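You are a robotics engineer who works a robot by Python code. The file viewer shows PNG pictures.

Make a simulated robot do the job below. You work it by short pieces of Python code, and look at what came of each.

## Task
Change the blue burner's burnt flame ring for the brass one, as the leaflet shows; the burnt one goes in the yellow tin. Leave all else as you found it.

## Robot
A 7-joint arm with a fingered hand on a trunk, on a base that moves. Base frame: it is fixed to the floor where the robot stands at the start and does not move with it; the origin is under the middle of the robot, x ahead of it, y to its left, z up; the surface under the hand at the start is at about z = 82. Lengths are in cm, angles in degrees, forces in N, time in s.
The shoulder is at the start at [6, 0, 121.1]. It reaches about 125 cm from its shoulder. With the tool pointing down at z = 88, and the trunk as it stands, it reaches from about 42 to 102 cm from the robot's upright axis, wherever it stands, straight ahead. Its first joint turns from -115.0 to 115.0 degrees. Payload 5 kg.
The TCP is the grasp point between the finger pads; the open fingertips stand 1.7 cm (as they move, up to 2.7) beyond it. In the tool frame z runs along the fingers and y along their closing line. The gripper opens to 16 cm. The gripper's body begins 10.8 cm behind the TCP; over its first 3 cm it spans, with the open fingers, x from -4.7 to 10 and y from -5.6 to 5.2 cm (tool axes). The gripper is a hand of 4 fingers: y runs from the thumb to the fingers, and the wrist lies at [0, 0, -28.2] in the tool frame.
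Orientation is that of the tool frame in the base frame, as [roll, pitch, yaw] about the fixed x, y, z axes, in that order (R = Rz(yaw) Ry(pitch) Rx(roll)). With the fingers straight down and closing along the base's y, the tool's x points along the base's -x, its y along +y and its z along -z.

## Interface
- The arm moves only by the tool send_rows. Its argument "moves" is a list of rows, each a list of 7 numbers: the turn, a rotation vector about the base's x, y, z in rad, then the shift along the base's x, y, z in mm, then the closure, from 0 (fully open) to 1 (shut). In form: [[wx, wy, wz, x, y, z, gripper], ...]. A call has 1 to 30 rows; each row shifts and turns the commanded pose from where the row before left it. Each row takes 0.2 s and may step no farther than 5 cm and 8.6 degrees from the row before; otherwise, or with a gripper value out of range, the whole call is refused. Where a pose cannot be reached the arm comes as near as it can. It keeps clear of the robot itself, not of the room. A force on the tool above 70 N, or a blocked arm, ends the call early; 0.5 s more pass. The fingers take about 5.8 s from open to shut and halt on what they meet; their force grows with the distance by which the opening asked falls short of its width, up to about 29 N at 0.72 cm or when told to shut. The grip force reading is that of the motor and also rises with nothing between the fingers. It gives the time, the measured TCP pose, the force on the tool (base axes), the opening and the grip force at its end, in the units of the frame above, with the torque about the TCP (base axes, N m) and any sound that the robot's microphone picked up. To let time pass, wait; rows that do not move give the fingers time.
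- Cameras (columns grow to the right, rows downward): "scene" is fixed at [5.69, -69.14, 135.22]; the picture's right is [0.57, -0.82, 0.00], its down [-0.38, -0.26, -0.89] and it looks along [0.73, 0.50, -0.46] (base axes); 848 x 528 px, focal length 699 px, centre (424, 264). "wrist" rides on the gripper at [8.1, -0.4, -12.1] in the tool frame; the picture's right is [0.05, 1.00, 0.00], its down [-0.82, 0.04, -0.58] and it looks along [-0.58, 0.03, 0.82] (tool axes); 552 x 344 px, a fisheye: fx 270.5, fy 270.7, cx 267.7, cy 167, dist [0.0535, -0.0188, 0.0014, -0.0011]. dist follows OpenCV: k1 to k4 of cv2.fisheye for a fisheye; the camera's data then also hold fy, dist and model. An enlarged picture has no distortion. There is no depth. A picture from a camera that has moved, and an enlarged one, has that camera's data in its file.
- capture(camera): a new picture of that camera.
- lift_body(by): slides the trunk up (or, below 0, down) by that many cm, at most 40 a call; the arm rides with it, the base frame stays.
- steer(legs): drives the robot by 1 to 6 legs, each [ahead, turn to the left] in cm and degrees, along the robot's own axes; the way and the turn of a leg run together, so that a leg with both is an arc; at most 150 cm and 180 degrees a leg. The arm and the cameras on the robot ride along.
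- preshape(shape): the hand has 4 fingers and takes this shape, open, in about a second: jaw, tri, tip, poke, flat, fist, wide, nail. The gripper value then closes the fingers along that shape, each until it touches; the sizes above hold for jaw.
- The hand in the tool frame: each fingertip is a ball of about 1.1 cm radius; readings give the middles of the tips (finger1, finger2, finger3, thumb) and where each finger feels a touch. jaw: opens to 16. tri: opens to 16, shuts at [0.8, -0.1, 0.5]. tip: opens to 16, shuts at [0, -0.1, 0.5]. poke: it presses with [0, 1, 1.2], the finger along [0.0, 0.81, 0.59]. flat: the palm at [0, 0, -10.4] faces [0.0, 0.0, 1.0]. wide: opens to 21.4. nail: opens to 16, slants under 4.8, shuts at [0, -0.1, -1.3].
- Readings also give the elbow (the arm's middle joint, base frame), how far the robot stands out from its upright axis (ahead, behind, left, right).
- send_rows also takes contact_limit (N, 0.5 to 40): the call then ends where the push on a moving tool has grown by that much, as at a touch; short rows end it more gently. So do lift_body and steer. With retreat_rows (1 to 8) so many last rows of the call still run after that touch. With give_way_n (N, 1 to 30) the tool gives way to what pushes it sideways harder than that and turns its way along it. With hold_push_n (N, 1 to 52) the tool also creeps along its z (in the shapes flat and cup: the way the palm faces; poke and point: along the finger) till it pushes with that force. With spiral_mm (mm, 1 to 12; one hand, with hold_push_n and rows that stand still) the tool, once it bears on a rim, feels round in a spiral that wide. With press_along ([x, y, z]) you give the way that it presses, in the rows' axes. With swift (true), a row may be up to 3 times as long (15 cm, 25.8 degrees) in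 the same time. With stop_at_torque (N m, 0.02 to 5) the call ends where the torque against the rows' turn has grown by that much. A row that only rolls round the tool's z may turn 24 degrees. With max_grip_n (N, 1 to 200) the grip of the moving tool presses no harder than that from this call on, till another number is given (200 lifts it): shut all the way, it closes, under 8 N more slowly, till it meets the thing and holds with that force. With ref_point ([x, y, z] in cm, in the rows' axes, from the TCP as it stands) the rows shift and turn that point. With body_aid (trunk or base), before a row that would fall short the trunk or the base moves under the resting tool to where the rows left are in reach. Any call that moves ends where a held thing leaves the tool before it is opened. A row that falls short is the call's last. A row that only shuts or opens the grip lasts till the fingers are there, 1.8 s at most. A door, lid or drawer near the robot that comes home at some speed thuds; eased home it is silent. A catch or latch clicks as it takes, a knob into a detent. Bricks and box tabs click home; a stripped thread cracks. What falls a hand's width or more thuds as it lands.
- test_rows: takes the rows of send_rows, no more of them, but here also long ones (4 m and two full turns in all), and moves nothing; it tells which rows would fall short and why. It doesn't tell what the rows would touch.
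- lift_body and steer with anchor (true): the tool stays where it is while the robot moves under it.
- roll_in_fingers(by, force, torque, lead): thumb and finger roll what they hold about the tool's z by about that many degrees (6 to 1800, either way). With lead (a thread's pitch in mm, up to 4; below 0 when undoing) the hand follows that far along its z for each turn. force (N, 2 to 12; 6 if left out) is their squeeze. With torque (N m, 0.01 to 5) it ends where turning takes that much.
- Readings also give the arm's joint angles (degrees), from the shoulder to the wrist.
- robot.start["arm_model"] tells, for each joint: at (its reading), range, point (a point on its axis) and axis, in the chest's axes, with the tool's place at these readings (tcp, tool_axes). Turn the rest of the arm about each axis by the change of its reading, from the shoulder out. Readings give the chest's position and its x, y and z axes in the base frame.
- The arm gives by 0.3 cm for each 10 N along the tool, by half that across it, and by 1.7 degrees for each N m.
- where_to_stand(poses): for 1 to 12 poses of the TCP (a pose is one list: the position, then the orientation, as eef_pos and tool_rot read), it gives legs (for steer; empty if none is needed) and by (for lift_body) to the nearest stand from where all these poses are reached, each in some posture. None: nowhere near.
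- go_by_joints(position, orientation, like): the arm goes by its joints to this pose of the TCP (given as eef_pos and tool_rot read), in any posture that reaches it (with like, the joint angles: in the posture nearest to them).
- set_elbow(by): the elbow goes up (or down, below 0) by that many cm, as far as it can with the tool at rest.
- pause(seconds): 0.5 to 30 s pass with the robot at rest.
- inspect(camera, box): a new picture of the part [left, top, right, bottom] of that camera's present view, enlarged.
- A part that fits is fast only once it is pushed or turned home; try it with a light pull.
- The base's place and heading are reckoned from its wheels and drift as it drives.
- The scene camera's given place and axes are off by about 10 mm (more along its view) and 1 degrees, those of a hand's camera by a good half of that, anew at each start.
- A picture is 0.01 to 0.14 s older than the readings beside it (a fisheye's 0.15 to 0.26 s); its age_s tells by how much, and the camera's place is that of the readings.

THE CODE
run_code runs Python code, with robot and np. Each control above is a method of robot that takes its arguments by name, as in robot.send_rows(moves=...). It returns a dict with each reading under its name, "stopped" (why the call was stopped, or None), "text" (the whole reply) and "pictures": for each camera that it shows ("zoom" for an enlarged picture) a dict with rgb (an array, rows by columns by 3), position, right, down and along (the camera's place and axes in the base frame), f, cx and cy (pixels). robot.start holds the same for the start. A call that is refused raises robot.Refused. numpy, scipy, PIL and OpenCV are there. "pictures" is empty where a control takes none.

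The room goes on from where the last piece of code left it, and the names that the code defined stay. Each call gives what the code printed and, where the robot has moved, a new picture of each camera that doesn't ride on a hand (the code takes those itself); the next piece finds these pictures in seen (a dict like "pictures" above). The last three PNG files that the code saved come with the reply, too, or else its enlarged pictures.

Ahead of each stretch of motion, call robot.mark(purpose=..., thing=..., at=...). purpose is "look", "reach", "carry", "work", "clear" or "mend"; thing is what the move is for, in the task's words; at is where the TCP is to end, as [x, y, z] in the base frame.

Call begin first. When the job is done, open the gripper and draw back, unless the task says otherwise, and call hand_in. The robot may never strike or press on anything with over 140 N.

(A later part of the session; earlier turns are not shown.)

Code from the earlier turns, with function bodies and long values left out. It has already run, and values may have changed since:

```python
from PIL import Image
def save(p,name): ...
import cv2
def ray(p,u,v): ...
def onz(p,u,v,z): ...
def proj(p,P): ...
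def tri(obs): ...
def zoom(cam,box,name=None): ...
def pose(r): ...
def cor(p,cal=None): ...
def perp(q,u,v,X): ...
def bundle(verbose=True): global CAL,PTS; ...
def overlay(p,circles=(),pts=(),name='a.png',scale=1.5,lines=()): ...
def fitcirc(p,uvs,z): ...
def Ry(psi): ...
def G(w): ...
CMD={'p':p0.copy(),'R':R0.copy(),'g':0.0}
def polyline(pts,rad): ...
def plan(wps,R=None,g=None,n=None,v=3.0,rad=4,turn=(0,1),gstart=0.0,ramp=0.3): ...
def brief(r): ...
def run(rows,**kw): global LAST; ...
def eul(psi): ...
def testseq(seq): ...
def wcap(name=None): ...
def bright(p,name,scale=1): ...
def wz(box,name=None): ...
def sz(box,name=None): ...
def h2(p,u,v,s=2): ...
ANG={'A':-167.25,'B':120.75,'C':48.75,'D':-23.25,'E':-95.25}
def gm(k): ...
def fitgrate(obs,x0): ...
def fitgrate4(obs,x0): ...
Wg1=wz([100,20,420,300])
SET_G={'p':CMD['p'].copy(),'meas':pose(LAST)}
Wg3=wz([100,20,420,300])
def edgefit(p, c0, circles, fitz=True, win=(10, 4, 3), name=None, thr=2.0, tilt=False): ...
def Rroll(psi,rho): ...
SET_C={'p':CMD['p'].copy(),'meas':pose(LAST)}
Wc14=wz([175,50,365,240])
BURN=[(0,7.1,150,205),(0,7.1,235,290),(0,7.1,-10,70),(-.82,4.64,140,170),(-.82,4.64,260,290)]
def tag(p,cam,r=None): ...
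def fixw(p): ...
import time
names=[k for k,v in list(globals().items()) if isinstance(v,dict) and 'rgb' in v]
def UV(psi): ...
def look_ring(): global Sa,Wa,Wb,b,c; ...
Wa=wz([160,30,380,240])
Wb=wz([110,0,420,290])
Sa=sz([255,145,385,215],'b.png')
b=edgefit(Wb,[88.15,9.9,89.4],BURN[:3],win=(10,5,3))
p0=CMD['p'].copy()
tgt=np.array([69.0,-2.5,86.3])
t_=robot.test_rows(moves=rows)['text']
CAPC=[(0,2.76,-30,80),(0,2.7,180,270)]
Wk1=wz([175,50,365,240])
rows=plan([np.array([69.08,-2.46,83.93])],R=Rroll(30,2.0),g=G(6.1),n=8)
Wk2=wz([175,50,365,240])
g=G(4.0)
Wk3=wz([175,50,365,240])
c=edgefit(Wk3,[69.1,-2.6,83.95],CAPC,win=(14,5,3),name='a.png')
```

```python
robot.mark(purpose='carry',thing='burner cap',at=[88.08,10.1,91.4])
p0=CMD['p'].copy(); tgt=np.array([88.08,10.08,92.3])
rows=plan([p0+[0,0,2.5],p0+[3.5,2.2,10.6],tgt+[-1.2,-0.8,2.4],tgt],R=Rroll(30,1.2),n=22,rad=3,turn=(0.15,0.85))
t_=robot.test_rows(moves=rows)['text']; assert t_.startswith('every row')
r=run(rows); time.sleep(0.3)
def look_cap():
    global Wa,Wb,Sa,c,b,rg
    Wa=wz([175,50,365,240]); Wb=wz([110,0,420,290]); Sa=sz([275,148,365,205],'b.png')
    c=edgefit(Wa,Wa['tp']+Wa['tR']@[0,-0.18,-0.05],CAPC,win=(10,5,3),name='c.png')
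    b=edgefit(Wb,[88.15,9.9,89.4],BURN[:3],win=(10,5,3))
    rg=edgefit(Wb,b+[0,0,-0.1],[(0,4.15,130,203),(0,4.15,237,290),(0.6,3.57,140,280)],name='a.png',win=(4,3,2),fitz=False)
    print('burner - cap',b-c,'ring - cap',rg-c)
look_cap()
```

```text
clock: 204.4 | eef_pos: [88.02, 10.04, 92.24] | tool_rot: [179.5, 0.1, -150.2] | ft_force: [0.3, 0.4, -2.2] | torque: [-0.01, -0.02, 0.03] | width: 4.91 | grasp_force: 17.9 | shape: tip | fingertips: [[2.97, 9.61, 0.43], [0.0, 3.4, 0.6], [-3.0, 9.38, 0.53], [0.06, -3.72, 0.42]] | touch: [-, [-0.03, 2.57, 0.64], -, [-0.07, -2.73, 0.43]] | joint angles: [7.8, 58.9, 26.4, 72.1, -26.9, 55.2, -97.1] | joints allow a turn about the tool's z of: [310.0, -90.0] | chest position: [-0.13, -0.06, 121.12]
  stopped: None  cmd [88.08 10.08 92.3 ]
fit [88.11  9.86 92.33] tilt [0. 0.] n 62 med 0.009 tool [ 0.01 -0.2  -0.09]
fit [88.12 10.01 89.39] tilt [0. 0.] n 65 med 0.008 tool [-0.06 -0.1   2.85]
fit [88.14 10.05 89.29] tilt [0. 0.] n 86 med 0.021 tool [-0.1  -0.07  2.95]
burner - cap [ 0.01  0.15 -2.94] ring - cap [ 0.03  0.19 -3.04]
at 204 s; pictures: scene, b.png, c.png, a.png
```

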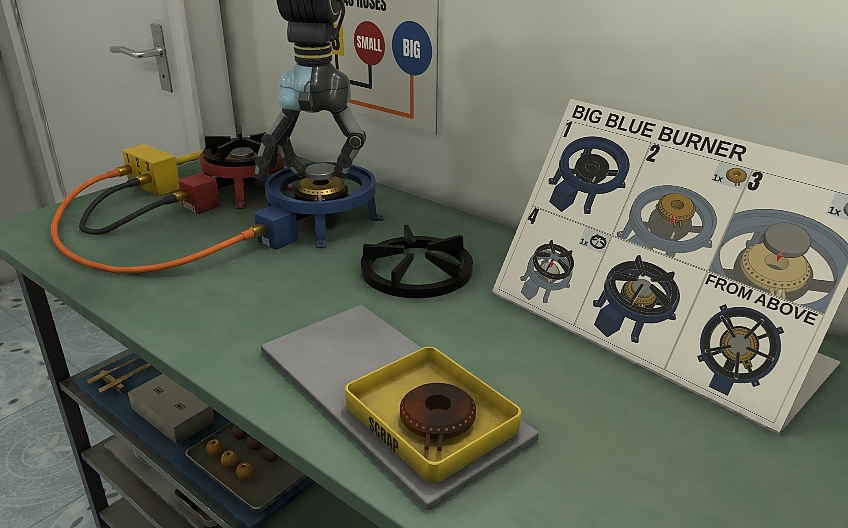

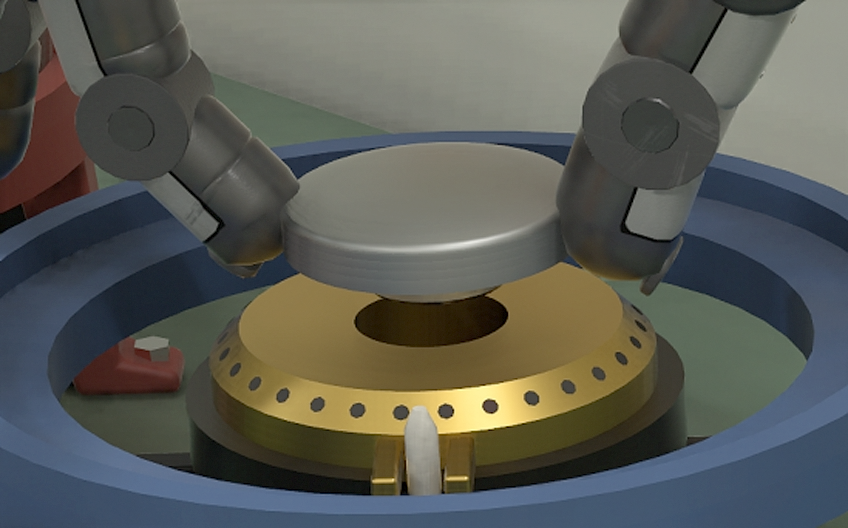

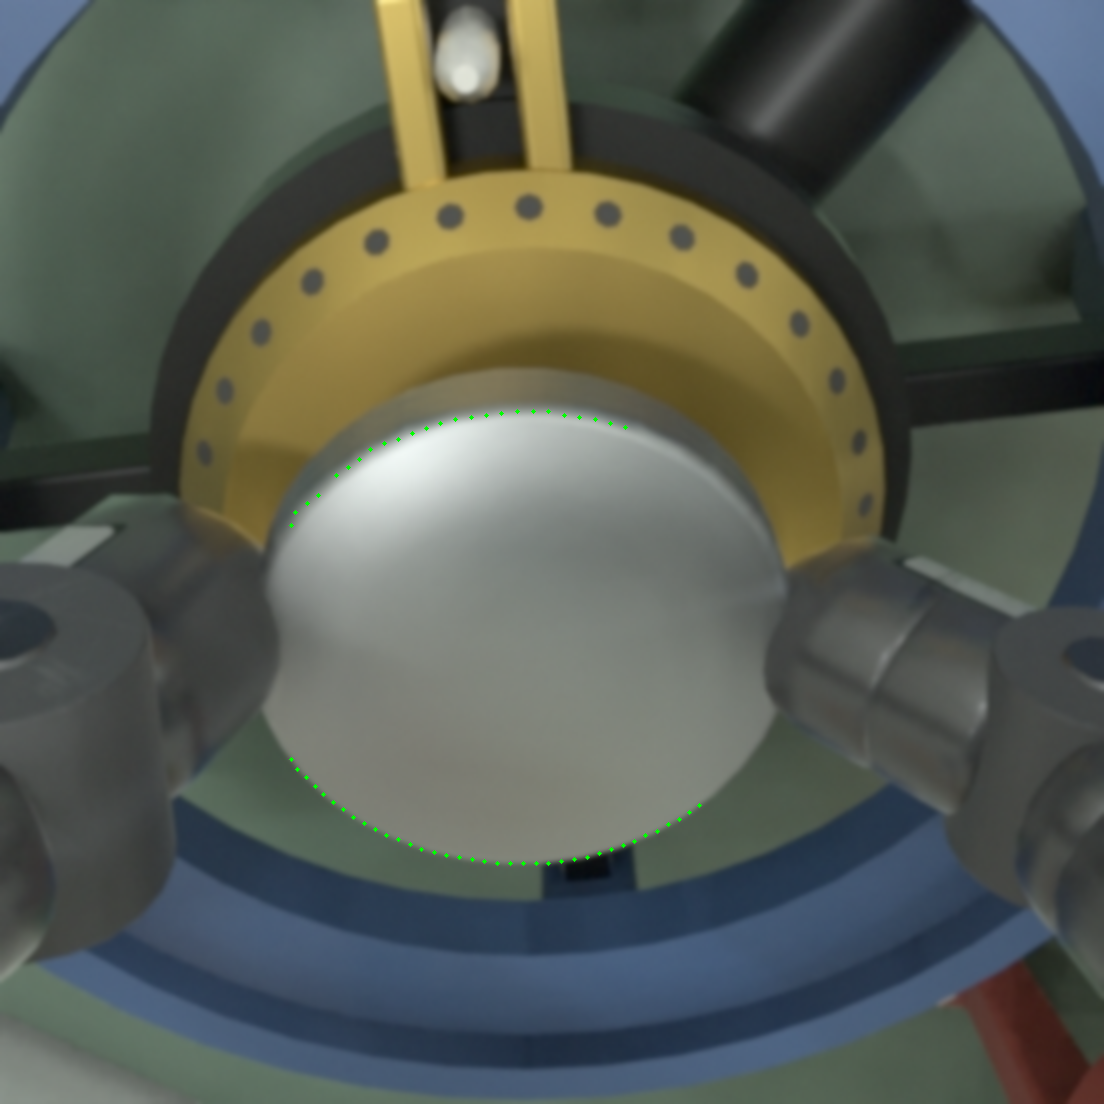

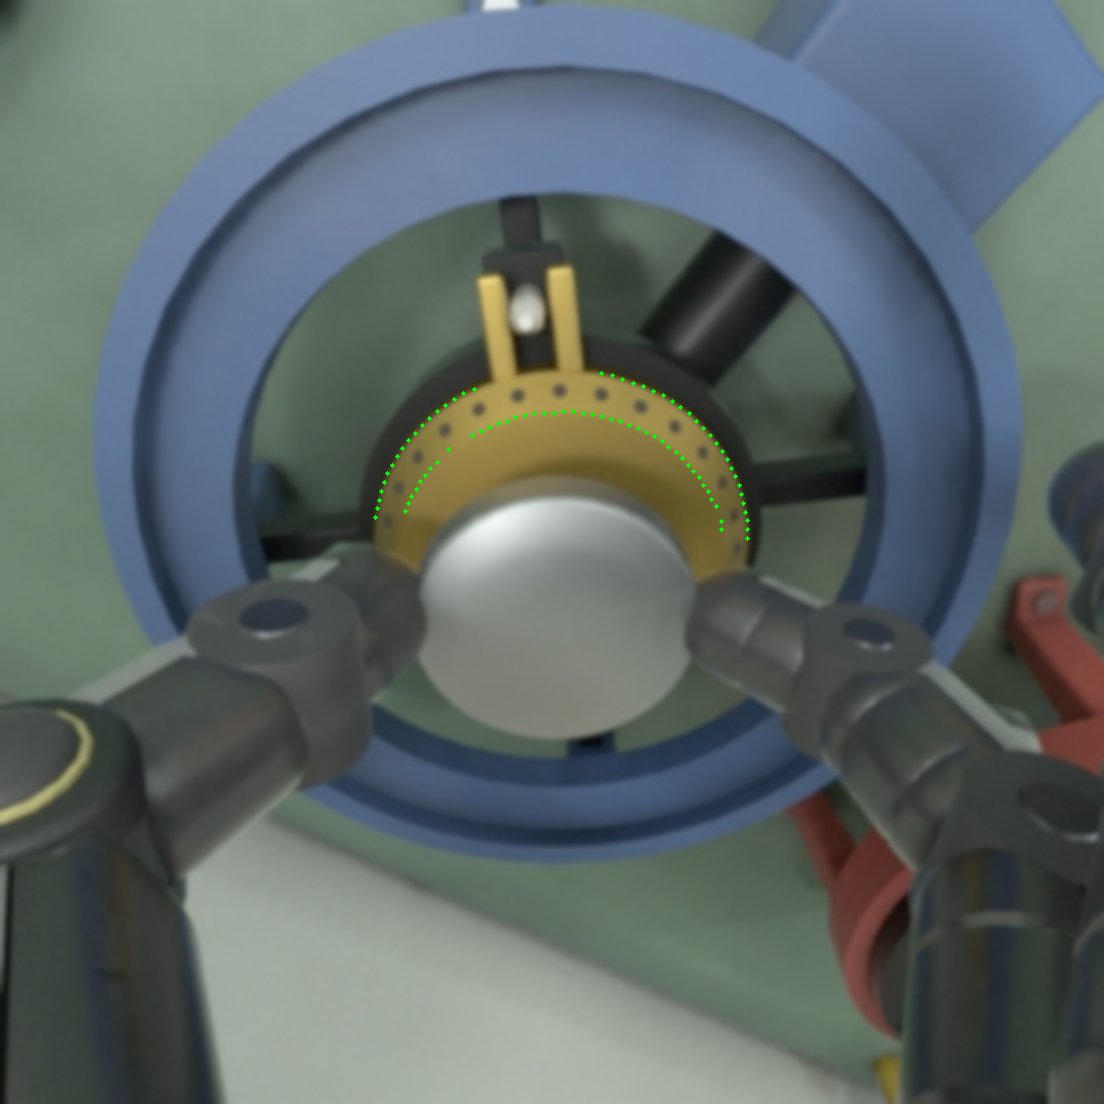

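```python
rows=plan([CMD['p']+[0.01,0.14,-0.55]],R=Rroll(30,1.8),n=4)
r=run(rows,contact_limit=6); time.sleep(0.3)
look_cap()
```

```text
clock: 205.4 | eef_pos: [88.07, 10.17, 91.75] | tool_rot: [178.9, 0.0, -150.1] | ft_force: [1.1, 0.1, -1.9] | torque: [-0.01, -0.03, -0.02] | width: 4.91 | grasp_force: 17.7 | shape: tip | fingertips: [[2.97, 9.61, 0.43], [0.0, 3.4, 0.6], [-3.0, 9.38, 0.53], [0.06, -3.72, 0.42]] | touch: [-, [0.02, 2.6, 0.69], -, [-0.01, -2.76, 0.51]] | joint angles: [7.9, 59.6, 26.6, 71.6, -26.7, 55.4, -97.4] | joints allow a turn about the tool's z of: [310.0, -90.0] | chest position: [-0.14, -0.05, 121.12]
  stopped: None  cmd [88.09 10.22 91.75]
fit [88.16 10.01 91.82] tilt [0. 0.] n 63 med 0.007 tool [ 0.01 -0.18 -0.08]
fit [88.06  9.96 89.37] tilt [0. 0.] n 65 med 0.007 tool [ 0.12 -0.22  2.37]
fit [88.08  9.99 89.27] tilt [0. 0.] n 86 med 0.02 tool [ 0.08 -0.21  2.47]
burner - cap [-0.1  -0.05 -2.45] ring - cap [-0.08 -0.01 -2.55]
at 205 s; pictures: scene, b.png, c.png, a.png
```

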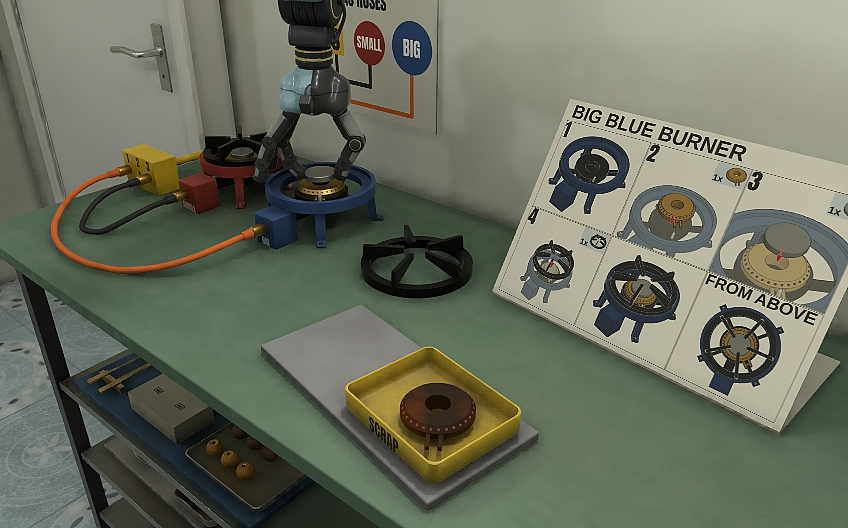

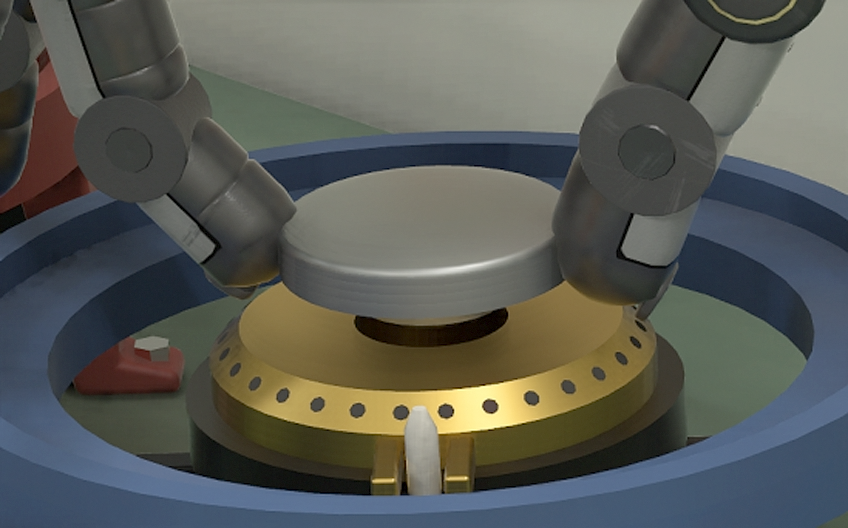

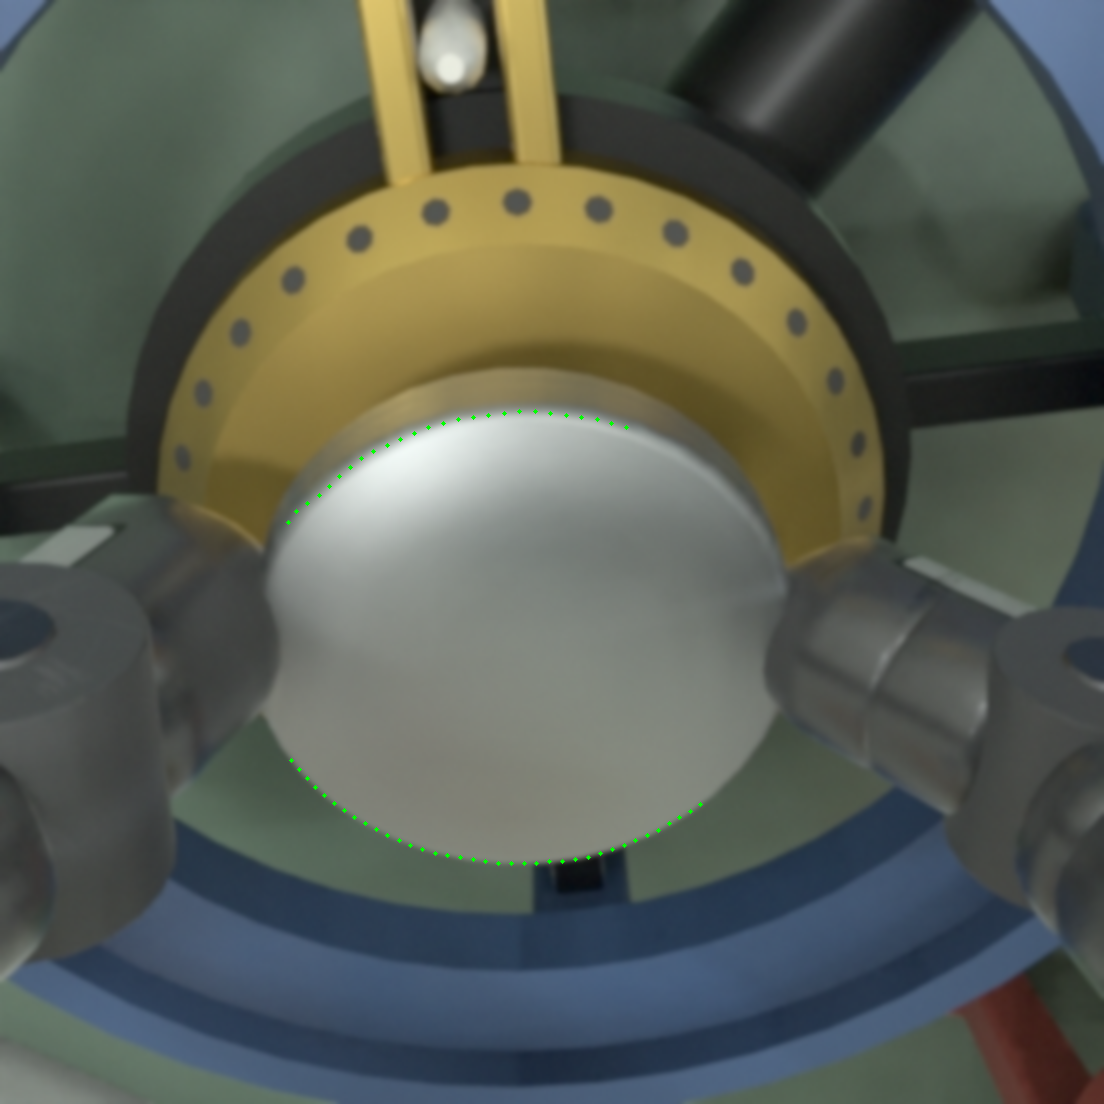

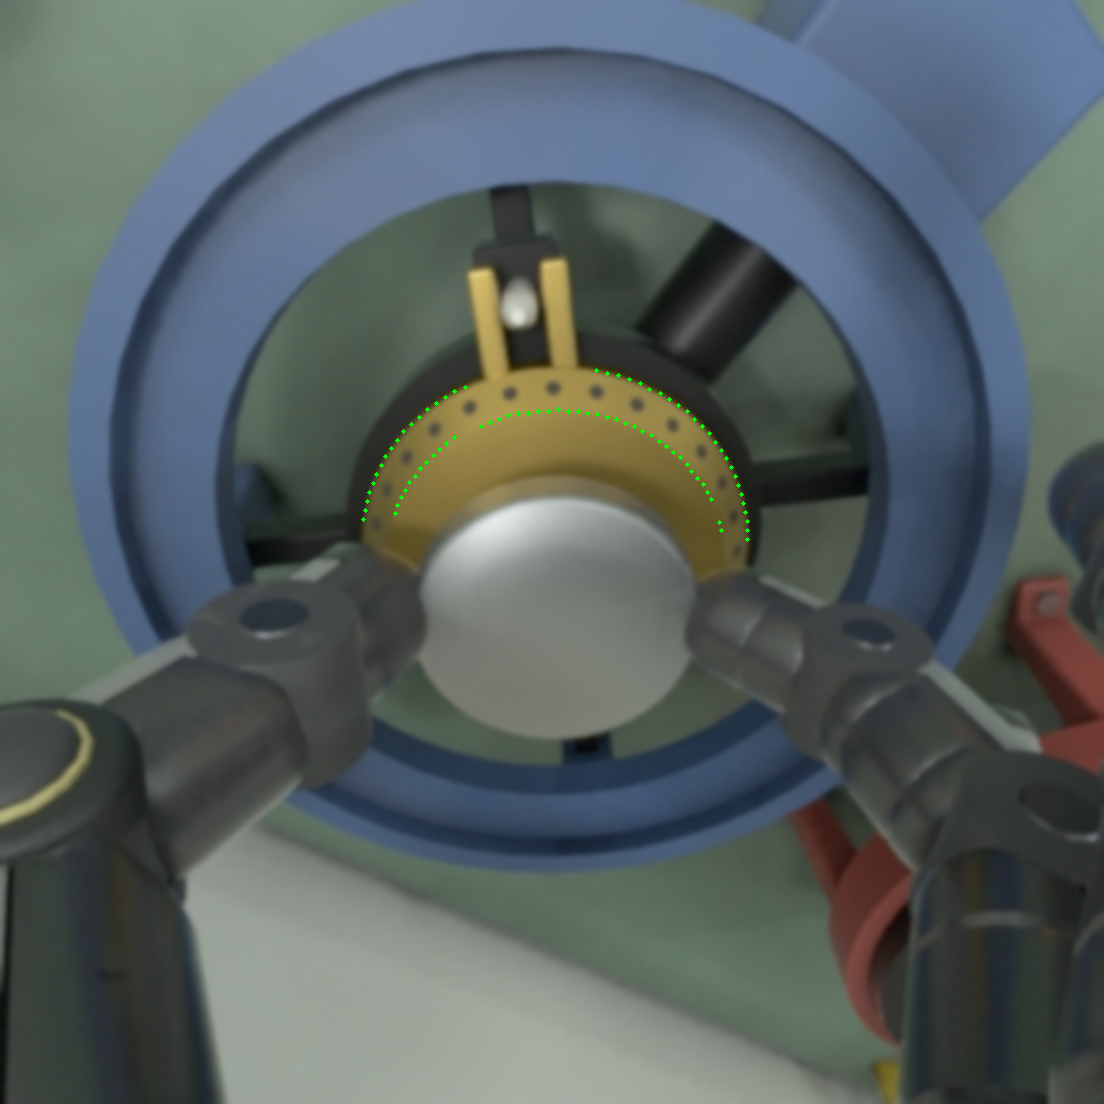

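```python
g=CMD['g']
rows=[[0,0,0,-0.5,-0.1,-0.8,g],[0,0,0,-0.2,0,-1.0,g]]+[[0,0,0,0,0,-1.0,g]]*5
r=run(rows,contact_limit=7); time.sleep(0.3)
look_cap()
```

```text
clock: 207.0 | eef_pos: [88.12, 10.24, 91.24] | tool_rot: [178.8, 0.1, -150.1] | ft_force: [-0.9, -0.2, 1.7] | torque: [0.09, 0.11, 0.06] | width: 4.91 | grasp_force: 18.1 | shape: tip | fingertips: [[2.97, 9.61, 0.43], [0.0, 3.4, 0.6], [-3.0, 9.38, 0.53], [0.06, -3.72, 0.42]] | touch: [-, [-0.03, 2.76, 0.96], -, [-0.01, -2.74, 0.46]] | joint angles: [7.9, 59.9, 26.5, 71.6, -26.8, 55.0, -97.4] | joints allow a turn about the tool's z of: [310.0, -90.0] | chest position: [-0.16, -0.06, 121.12]
  stopped: None  cmd [88.02 10.21 91.07]
fit [88.12 10.05 91.46] tilt [0. 0.] n 64 med 0.007 tool [ 0.09 -0.16 -0.22]
fit [88.18 10.08 89.41] tilt [0. 0.] n 65 med 0.008 tool [ 0.03 -0.21  1.83]
fit [88.21 10.12 89.31] tilt [0. 0.] n 88 med 0.019 tool [-0.01 -0.19  1.93]
burner - cap [ 0.06  0.03 -2.05] ring - cap [ 0.08  0.07 -2.15]
at 207 s; pictures: scene, b.png, c.png, a.png
```

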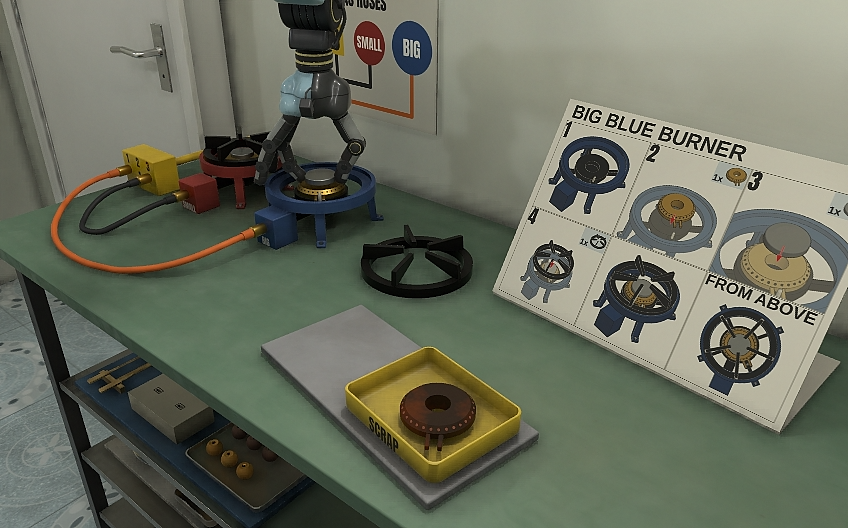

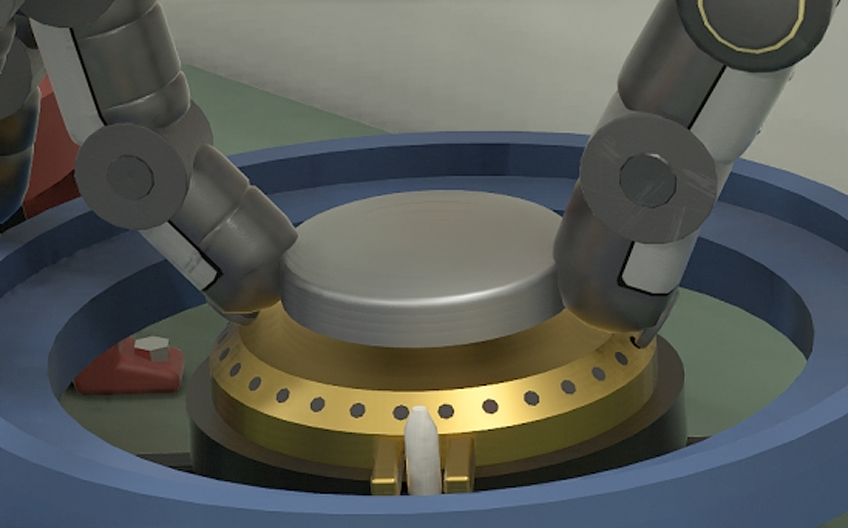

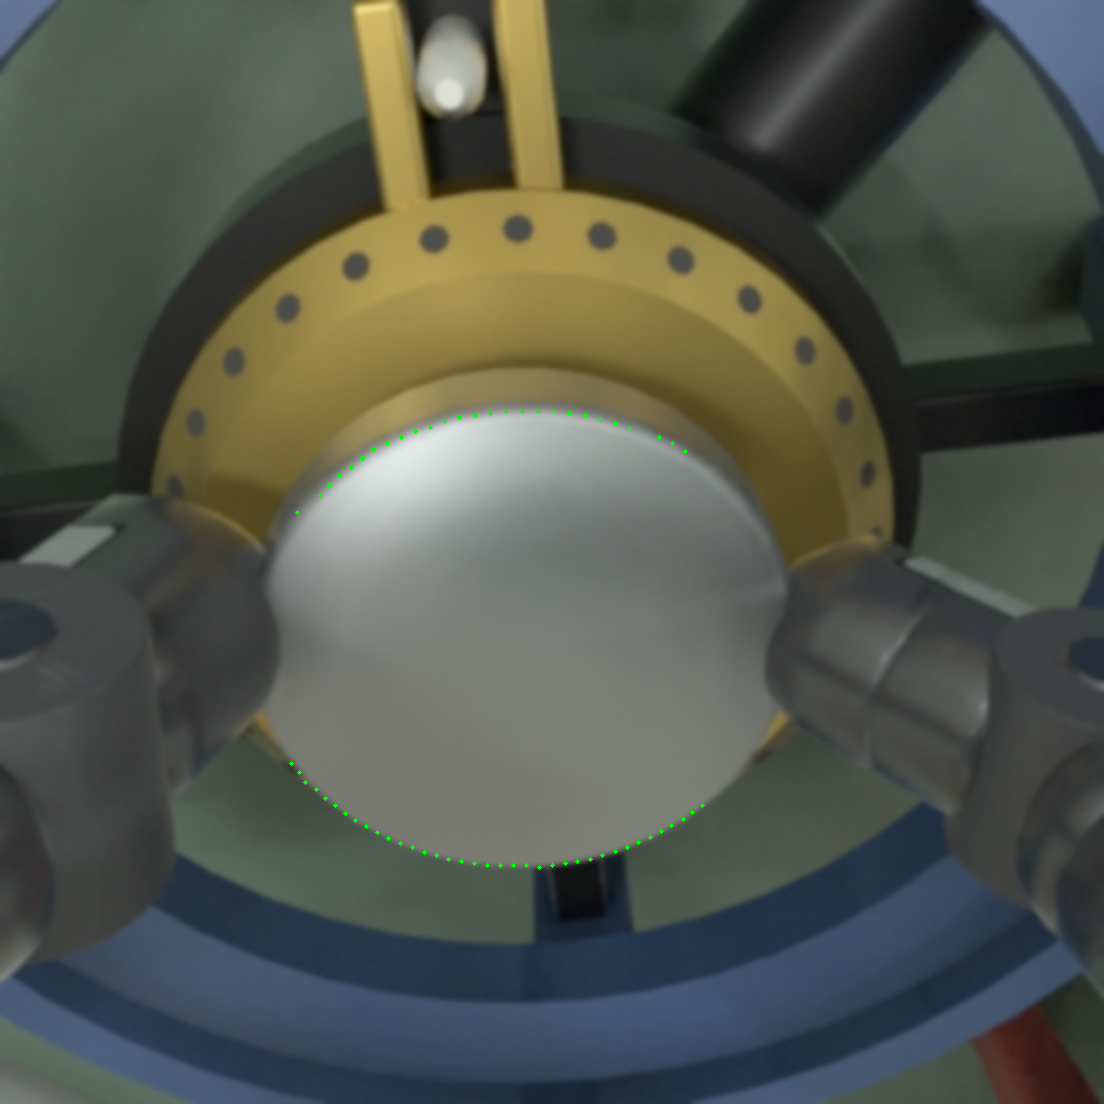

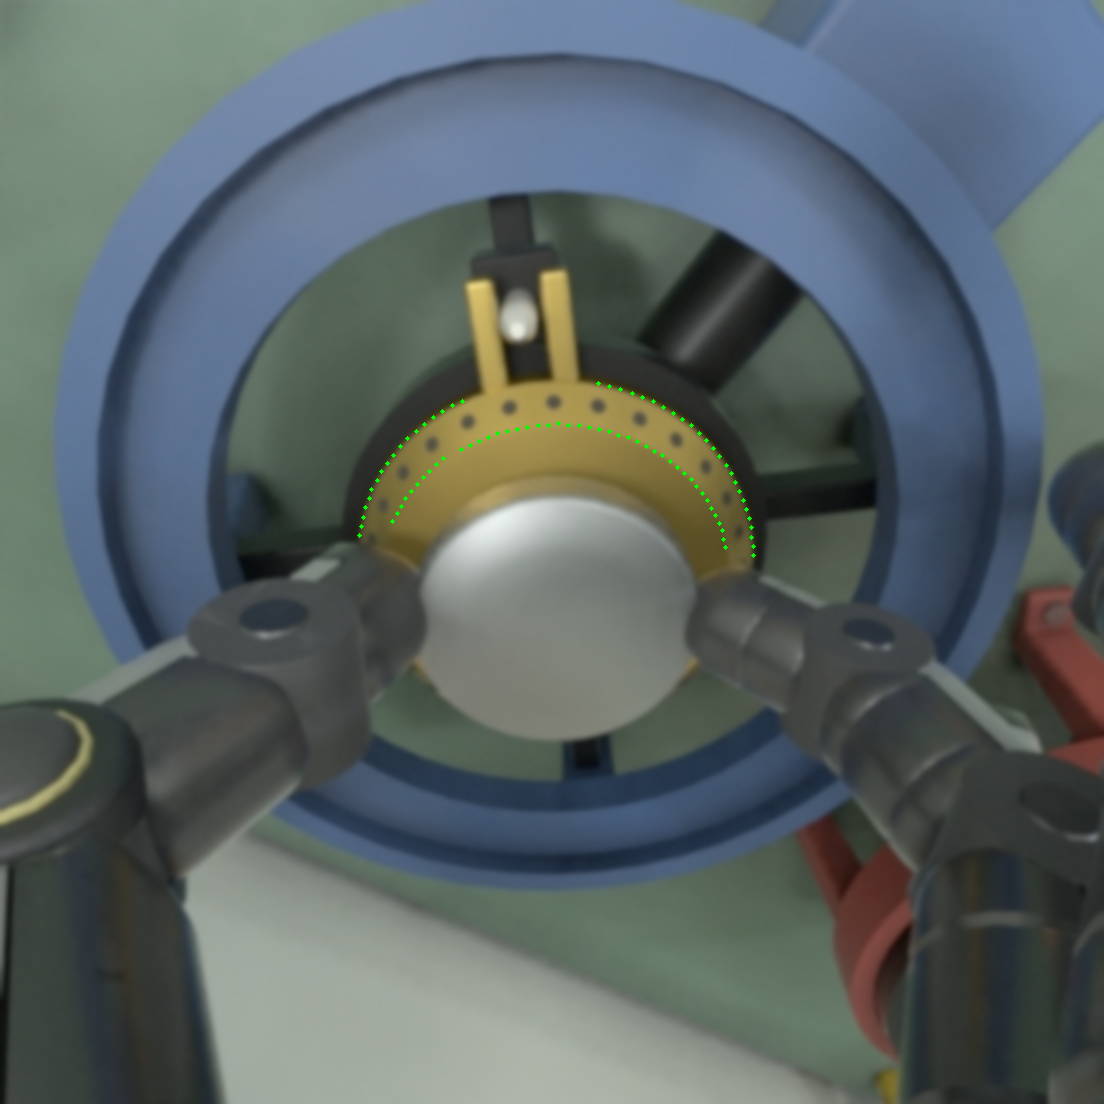

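```python
robot.mark(purpose='clear',thing='burner cap',at=[88.05,10.21,91.2])
g=G(6.4)
r=run([[0,0,0,0,0,0,g]]*2); time.sleep(0.4)
Wa=wz([175,50,365,240]); Wb=wz([110,0,420,290]); Sa=sz([275,148,365,205],'b.png')
c=edgefit(Wa,[88.18,10.08,90.8],CAPC,win=(14,5,3),name='a.png')
b=edgefit(Wb,[88.15,9.9,89.4],BURN[:3],win=(10,5,3)); print(b-c)
print(SET_G); print(ANG)
print([ (k,np.round(globals()[k]['tp'],2)) for k in names if k.startswith('Wg')])
```

```text
clock: 209.3 | eef_pos: [88.14, 10.25, 91.23] | tool_rot: [178.9, 0.1, -150.1] | ft_force: [-0.7, -0.4, -0.6] | mean force: [0.04, -0.03, 0.06] | torque: [0.05, -0.02, 0.01] | width: 6.46 | grasp_force: 0.1 | shape: tip | fingertips: [[3.01, 12.24, -1.33], [0.0, 4.22, 0.66], [-3.02, 12.42, -1.45], [0.03, -4.38, 0.37]] | joint angles: [7.8, 59.9, 26.5, 71.6, -26.8, 55.0, -97.3] | joints allow a turn about the tool's z of: [310.0, -90.0] | chest position: [-0.14, -0.06, 121.12]
  stopped: None  cmd [88.02 10.21 91.07]
fit [88.09 10.08 91.02] tilt [0. 0.] n 63 med 0.014 tool [ 0.12 -0.13  0.21]
fit [88.18 10.07 89.43] tilt [0. 0.] n 65 med 0.008 tool [ 0.05 -0.21  1.8 ]
[ 0.09 -0.01 -1.59]
{'p': array([ 81.3 , -11.  ,  85.68]), 'meas': (array([ 81.31, -10.77,  85.74]), array([[-0.87, -0.5 , -0.  ],
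       [-0.5 ,  0.87, -0.  ],
       [ 0.  ,  0.  , -1.  ]]))}
{'A': -167.25, 'B': 120.75, 'C': 48.75, 'D': -23.25, 'E': -95.25}
[('Wg0', array([82.54,  8.76, 92.95])), ('Wg1', array([86.56, 13.08, 92.78])), ('Wg2', array([86.46, 13.15, 96.84])), ('Wg3', array([ 81.31, -10.77,  85.74]))]
at 209 s; pictures: scene, b.png, a.png
```

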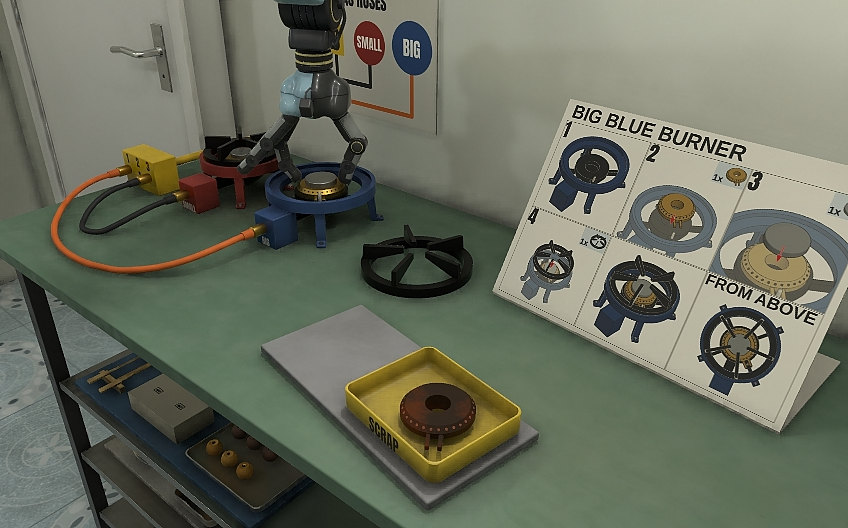

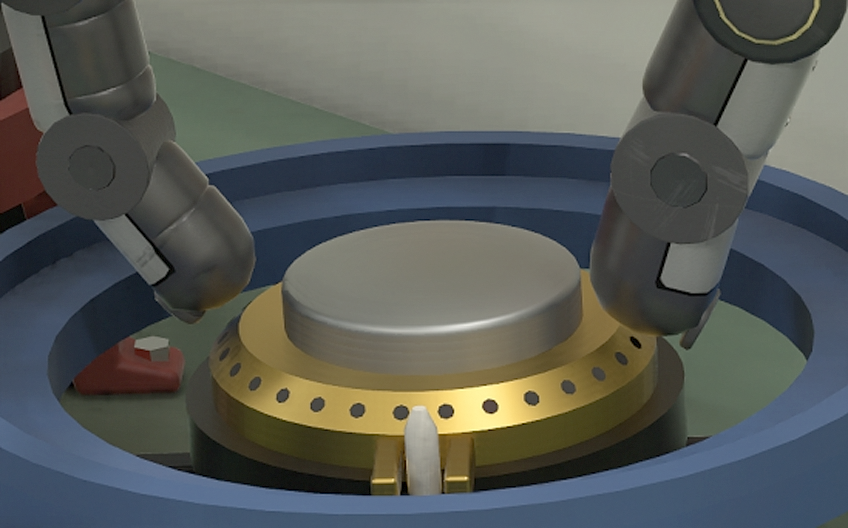

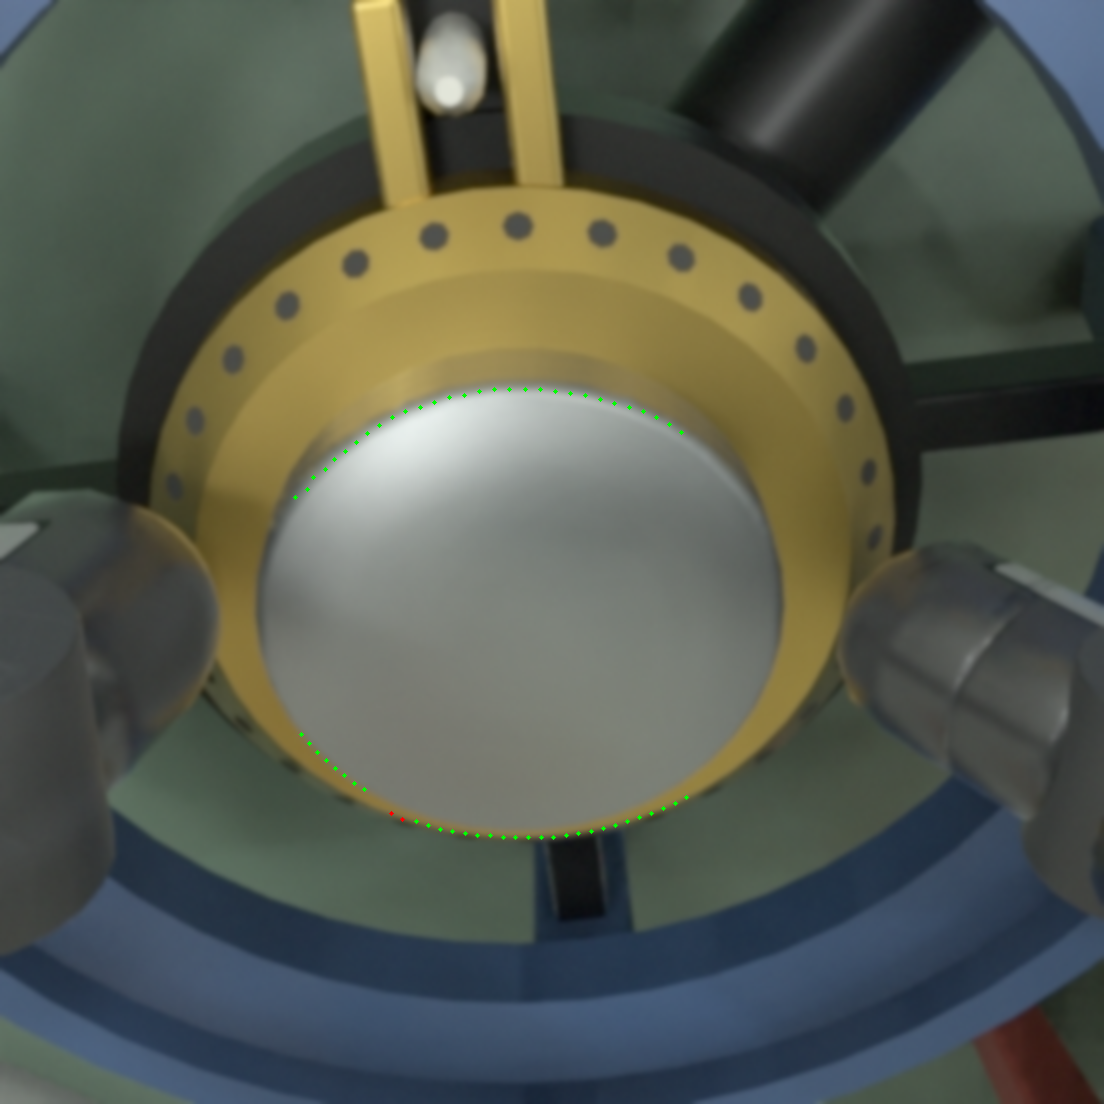

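```python
Scap=Sa
print([(k,globals()[k]['rgb'].shape,round(globals()[k]['f'])) for k in names if k.startswith(('Sc','Sg'))])
def warp(src,dst):
    h,w=dst['rgb'].shape[:2]; U,V=np.meshgrid(np.arange(w),np.arange(h))
    D=((U-dst['cx'])/dst['f'])[...,None]*dst['right']+((V-dst['cy'])/dst.get('fy',dst['f']))[...,None]*dst['down']+dst['along']
    P=proj(src,(src['position']+D.reshape(-1,3)*100)).reshape(h,w,2).astype(np.float32)
    return cv2.remap(np.ascontiguousarray(src['rgb']),P[...,0],P[...,1],cv2.INTER_CUBIC)
k0=[k for k in names if k.startswith('Sc')][0]
A=warp(globals()[k0],Scap); B=Scap['rgb'].copy(); M=B.copy(); M[:,430:]=A[:,430:]
Image.fromarray((255*(np.vstack([A,M])/255.)**0.7).astype(np.uint8)).save('a.png')
bright(Wg1,'b.png',2); bright(Wg3,'c.png',2)
```

```text
[('Sc0', (528, 848, 3), 6710), ('Sc1', (528, 848, 3), 6710), ('Sc2', (528, 848, 3), 6710), ('Sc3', (528, 848, 3), 6710), ('Sc4', (528, 848, 3), 6710), ('Sc5', (528, 848, 3), 6710), ('Sc6', (528, 848, 3), 6710), ('Sc7', (528, 848, 3), 4559), ('Sc8', (528, 848, 3), 4559), ('Sc9', (528, 848, 3), 4559), ('Sc10', (528, 848, 3), 6586), ('Sc9b', (528, 848, 3), 6586), ('Sc11', (528, 848, 3), 6586), ('Sc12', (528, 848, 3), 6586), ('Sc13', (528, 848, 3), 3951)]
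at 209 s; pictures: a.png, b.png, c.png
```

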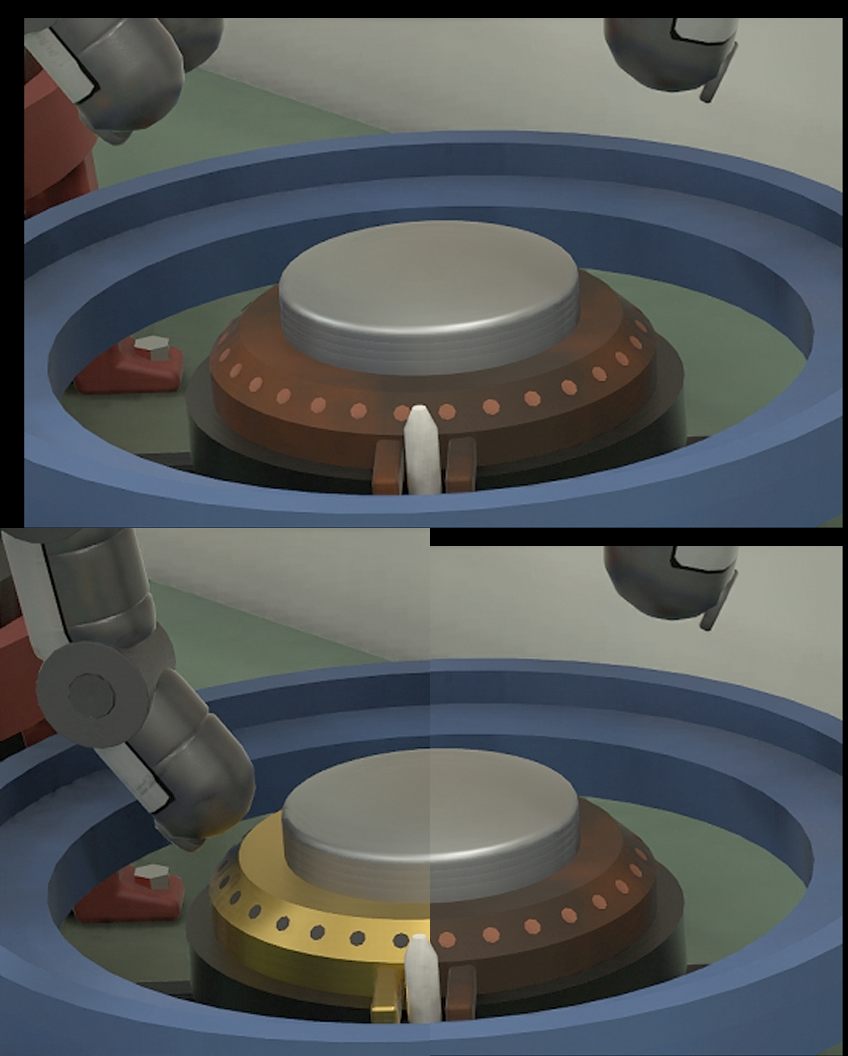

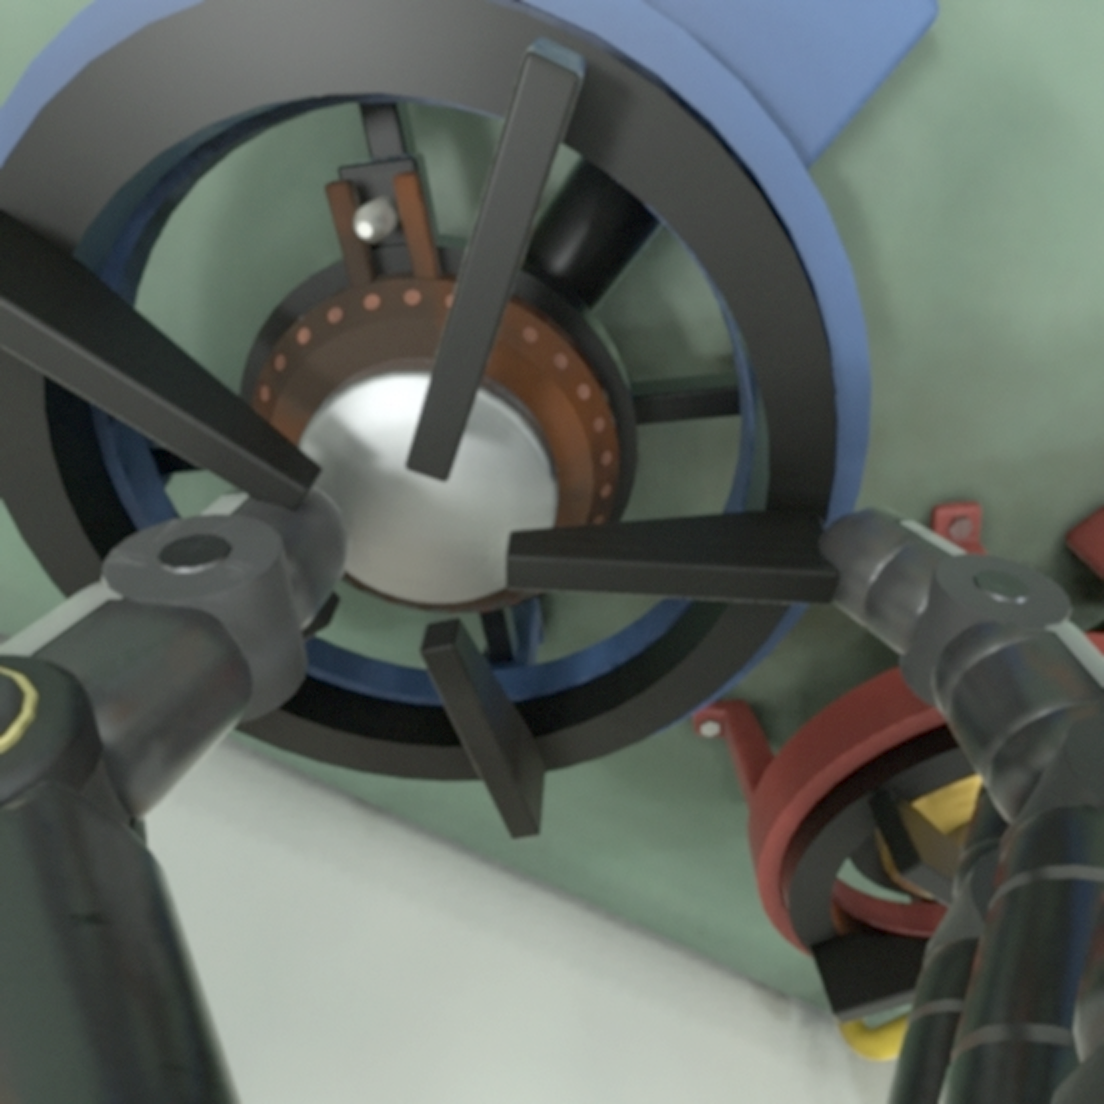

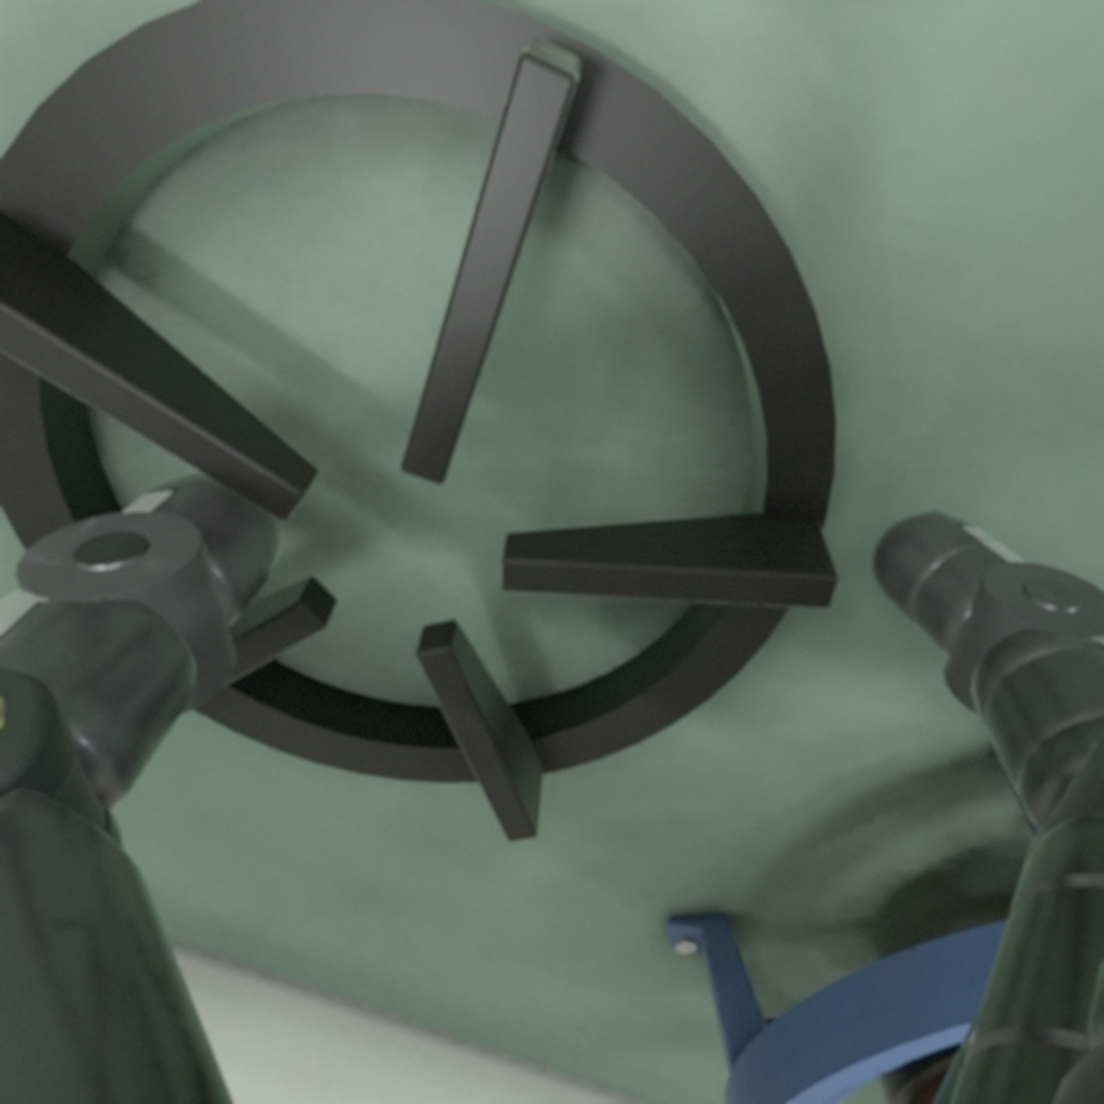

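```python
robot.mark(purpose='reach',thing='pan support',at=[81.33,-10.85,85.7])
p0=CMD['p'].copy(); tgt=np.array([81.35,-10.82,88.2])
rows=plan([p0+[0,0,3.0],tgt+[0.3,0.9,5.3],tgt],R=Rroll(30,0),g=G(11.6),n=17,rad=2.6,turn=(0.15,0.85),gstart=0.07)
t_=robot.test_rows(moves=rows)['text']; assert t_.startswith('every row')
print(np.round(p0+np.cumsum(np.array(rows)[:,3:6],0)/10,1).tolist())
r=run(rows); time.sleep(0.3)
Wh1=wz([100,20,420,300]); bright(Wh1,'a.png',2); Sh1=sz([330,195,490,305],'b.png')
```

```text
[[88.0, 10.2, 91.2], [88.0, 10.2, 91.7], [87.9, 9.9, 92.7], [87.5, 8.6, 93.7], [86.8, 6.5, 94.0], [86.1, 4.3, 93.9], [85.5, 2.1, 93.8], [84.8, -0.0, 93.8], [84.1, -2.2, 93.7], [83.4, -4.4, 93.7], [82.7, -6.6, 93.6], [82.0, -8.7, 93.1], [81.6, -10.2, 91.6], [81.4, -10.5, 89.9], [81.4, -10.7, 88.8], [81.4, -10.8, 88.3], [81.4, -10.8, 88.2]]
clock: 213.2 | eef_pos: [81.4, -10.86, 88.07] | tool_rot: [-179.4, -0.1, -150.0] | ft_force: [0.1, 0.2, 0.8] | torque: [0.04, -0.03, 0.01] | width: 11.24 | grasp_force: 0.1 | shape: tip | fingertips: [[3.01, 12.24, -1.33], [-0.01, 6.77, 0.61], [-2.93, 12.46, -1.52], [-0.03, -7.04, 0.36]] | joint angles: [23.7, 55.4, 24.2, 85.9, -29.3, 44.9, -107.7] | joints allow a turn about the tool's z of: [340.0, -80.0] | chest position: [-0.13, -0.08, 121.12]
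  stopped: None  cmd [ 81.35 -10.82  88.2 ]
at 213 s; pictures: scene, a.png, b.png
```

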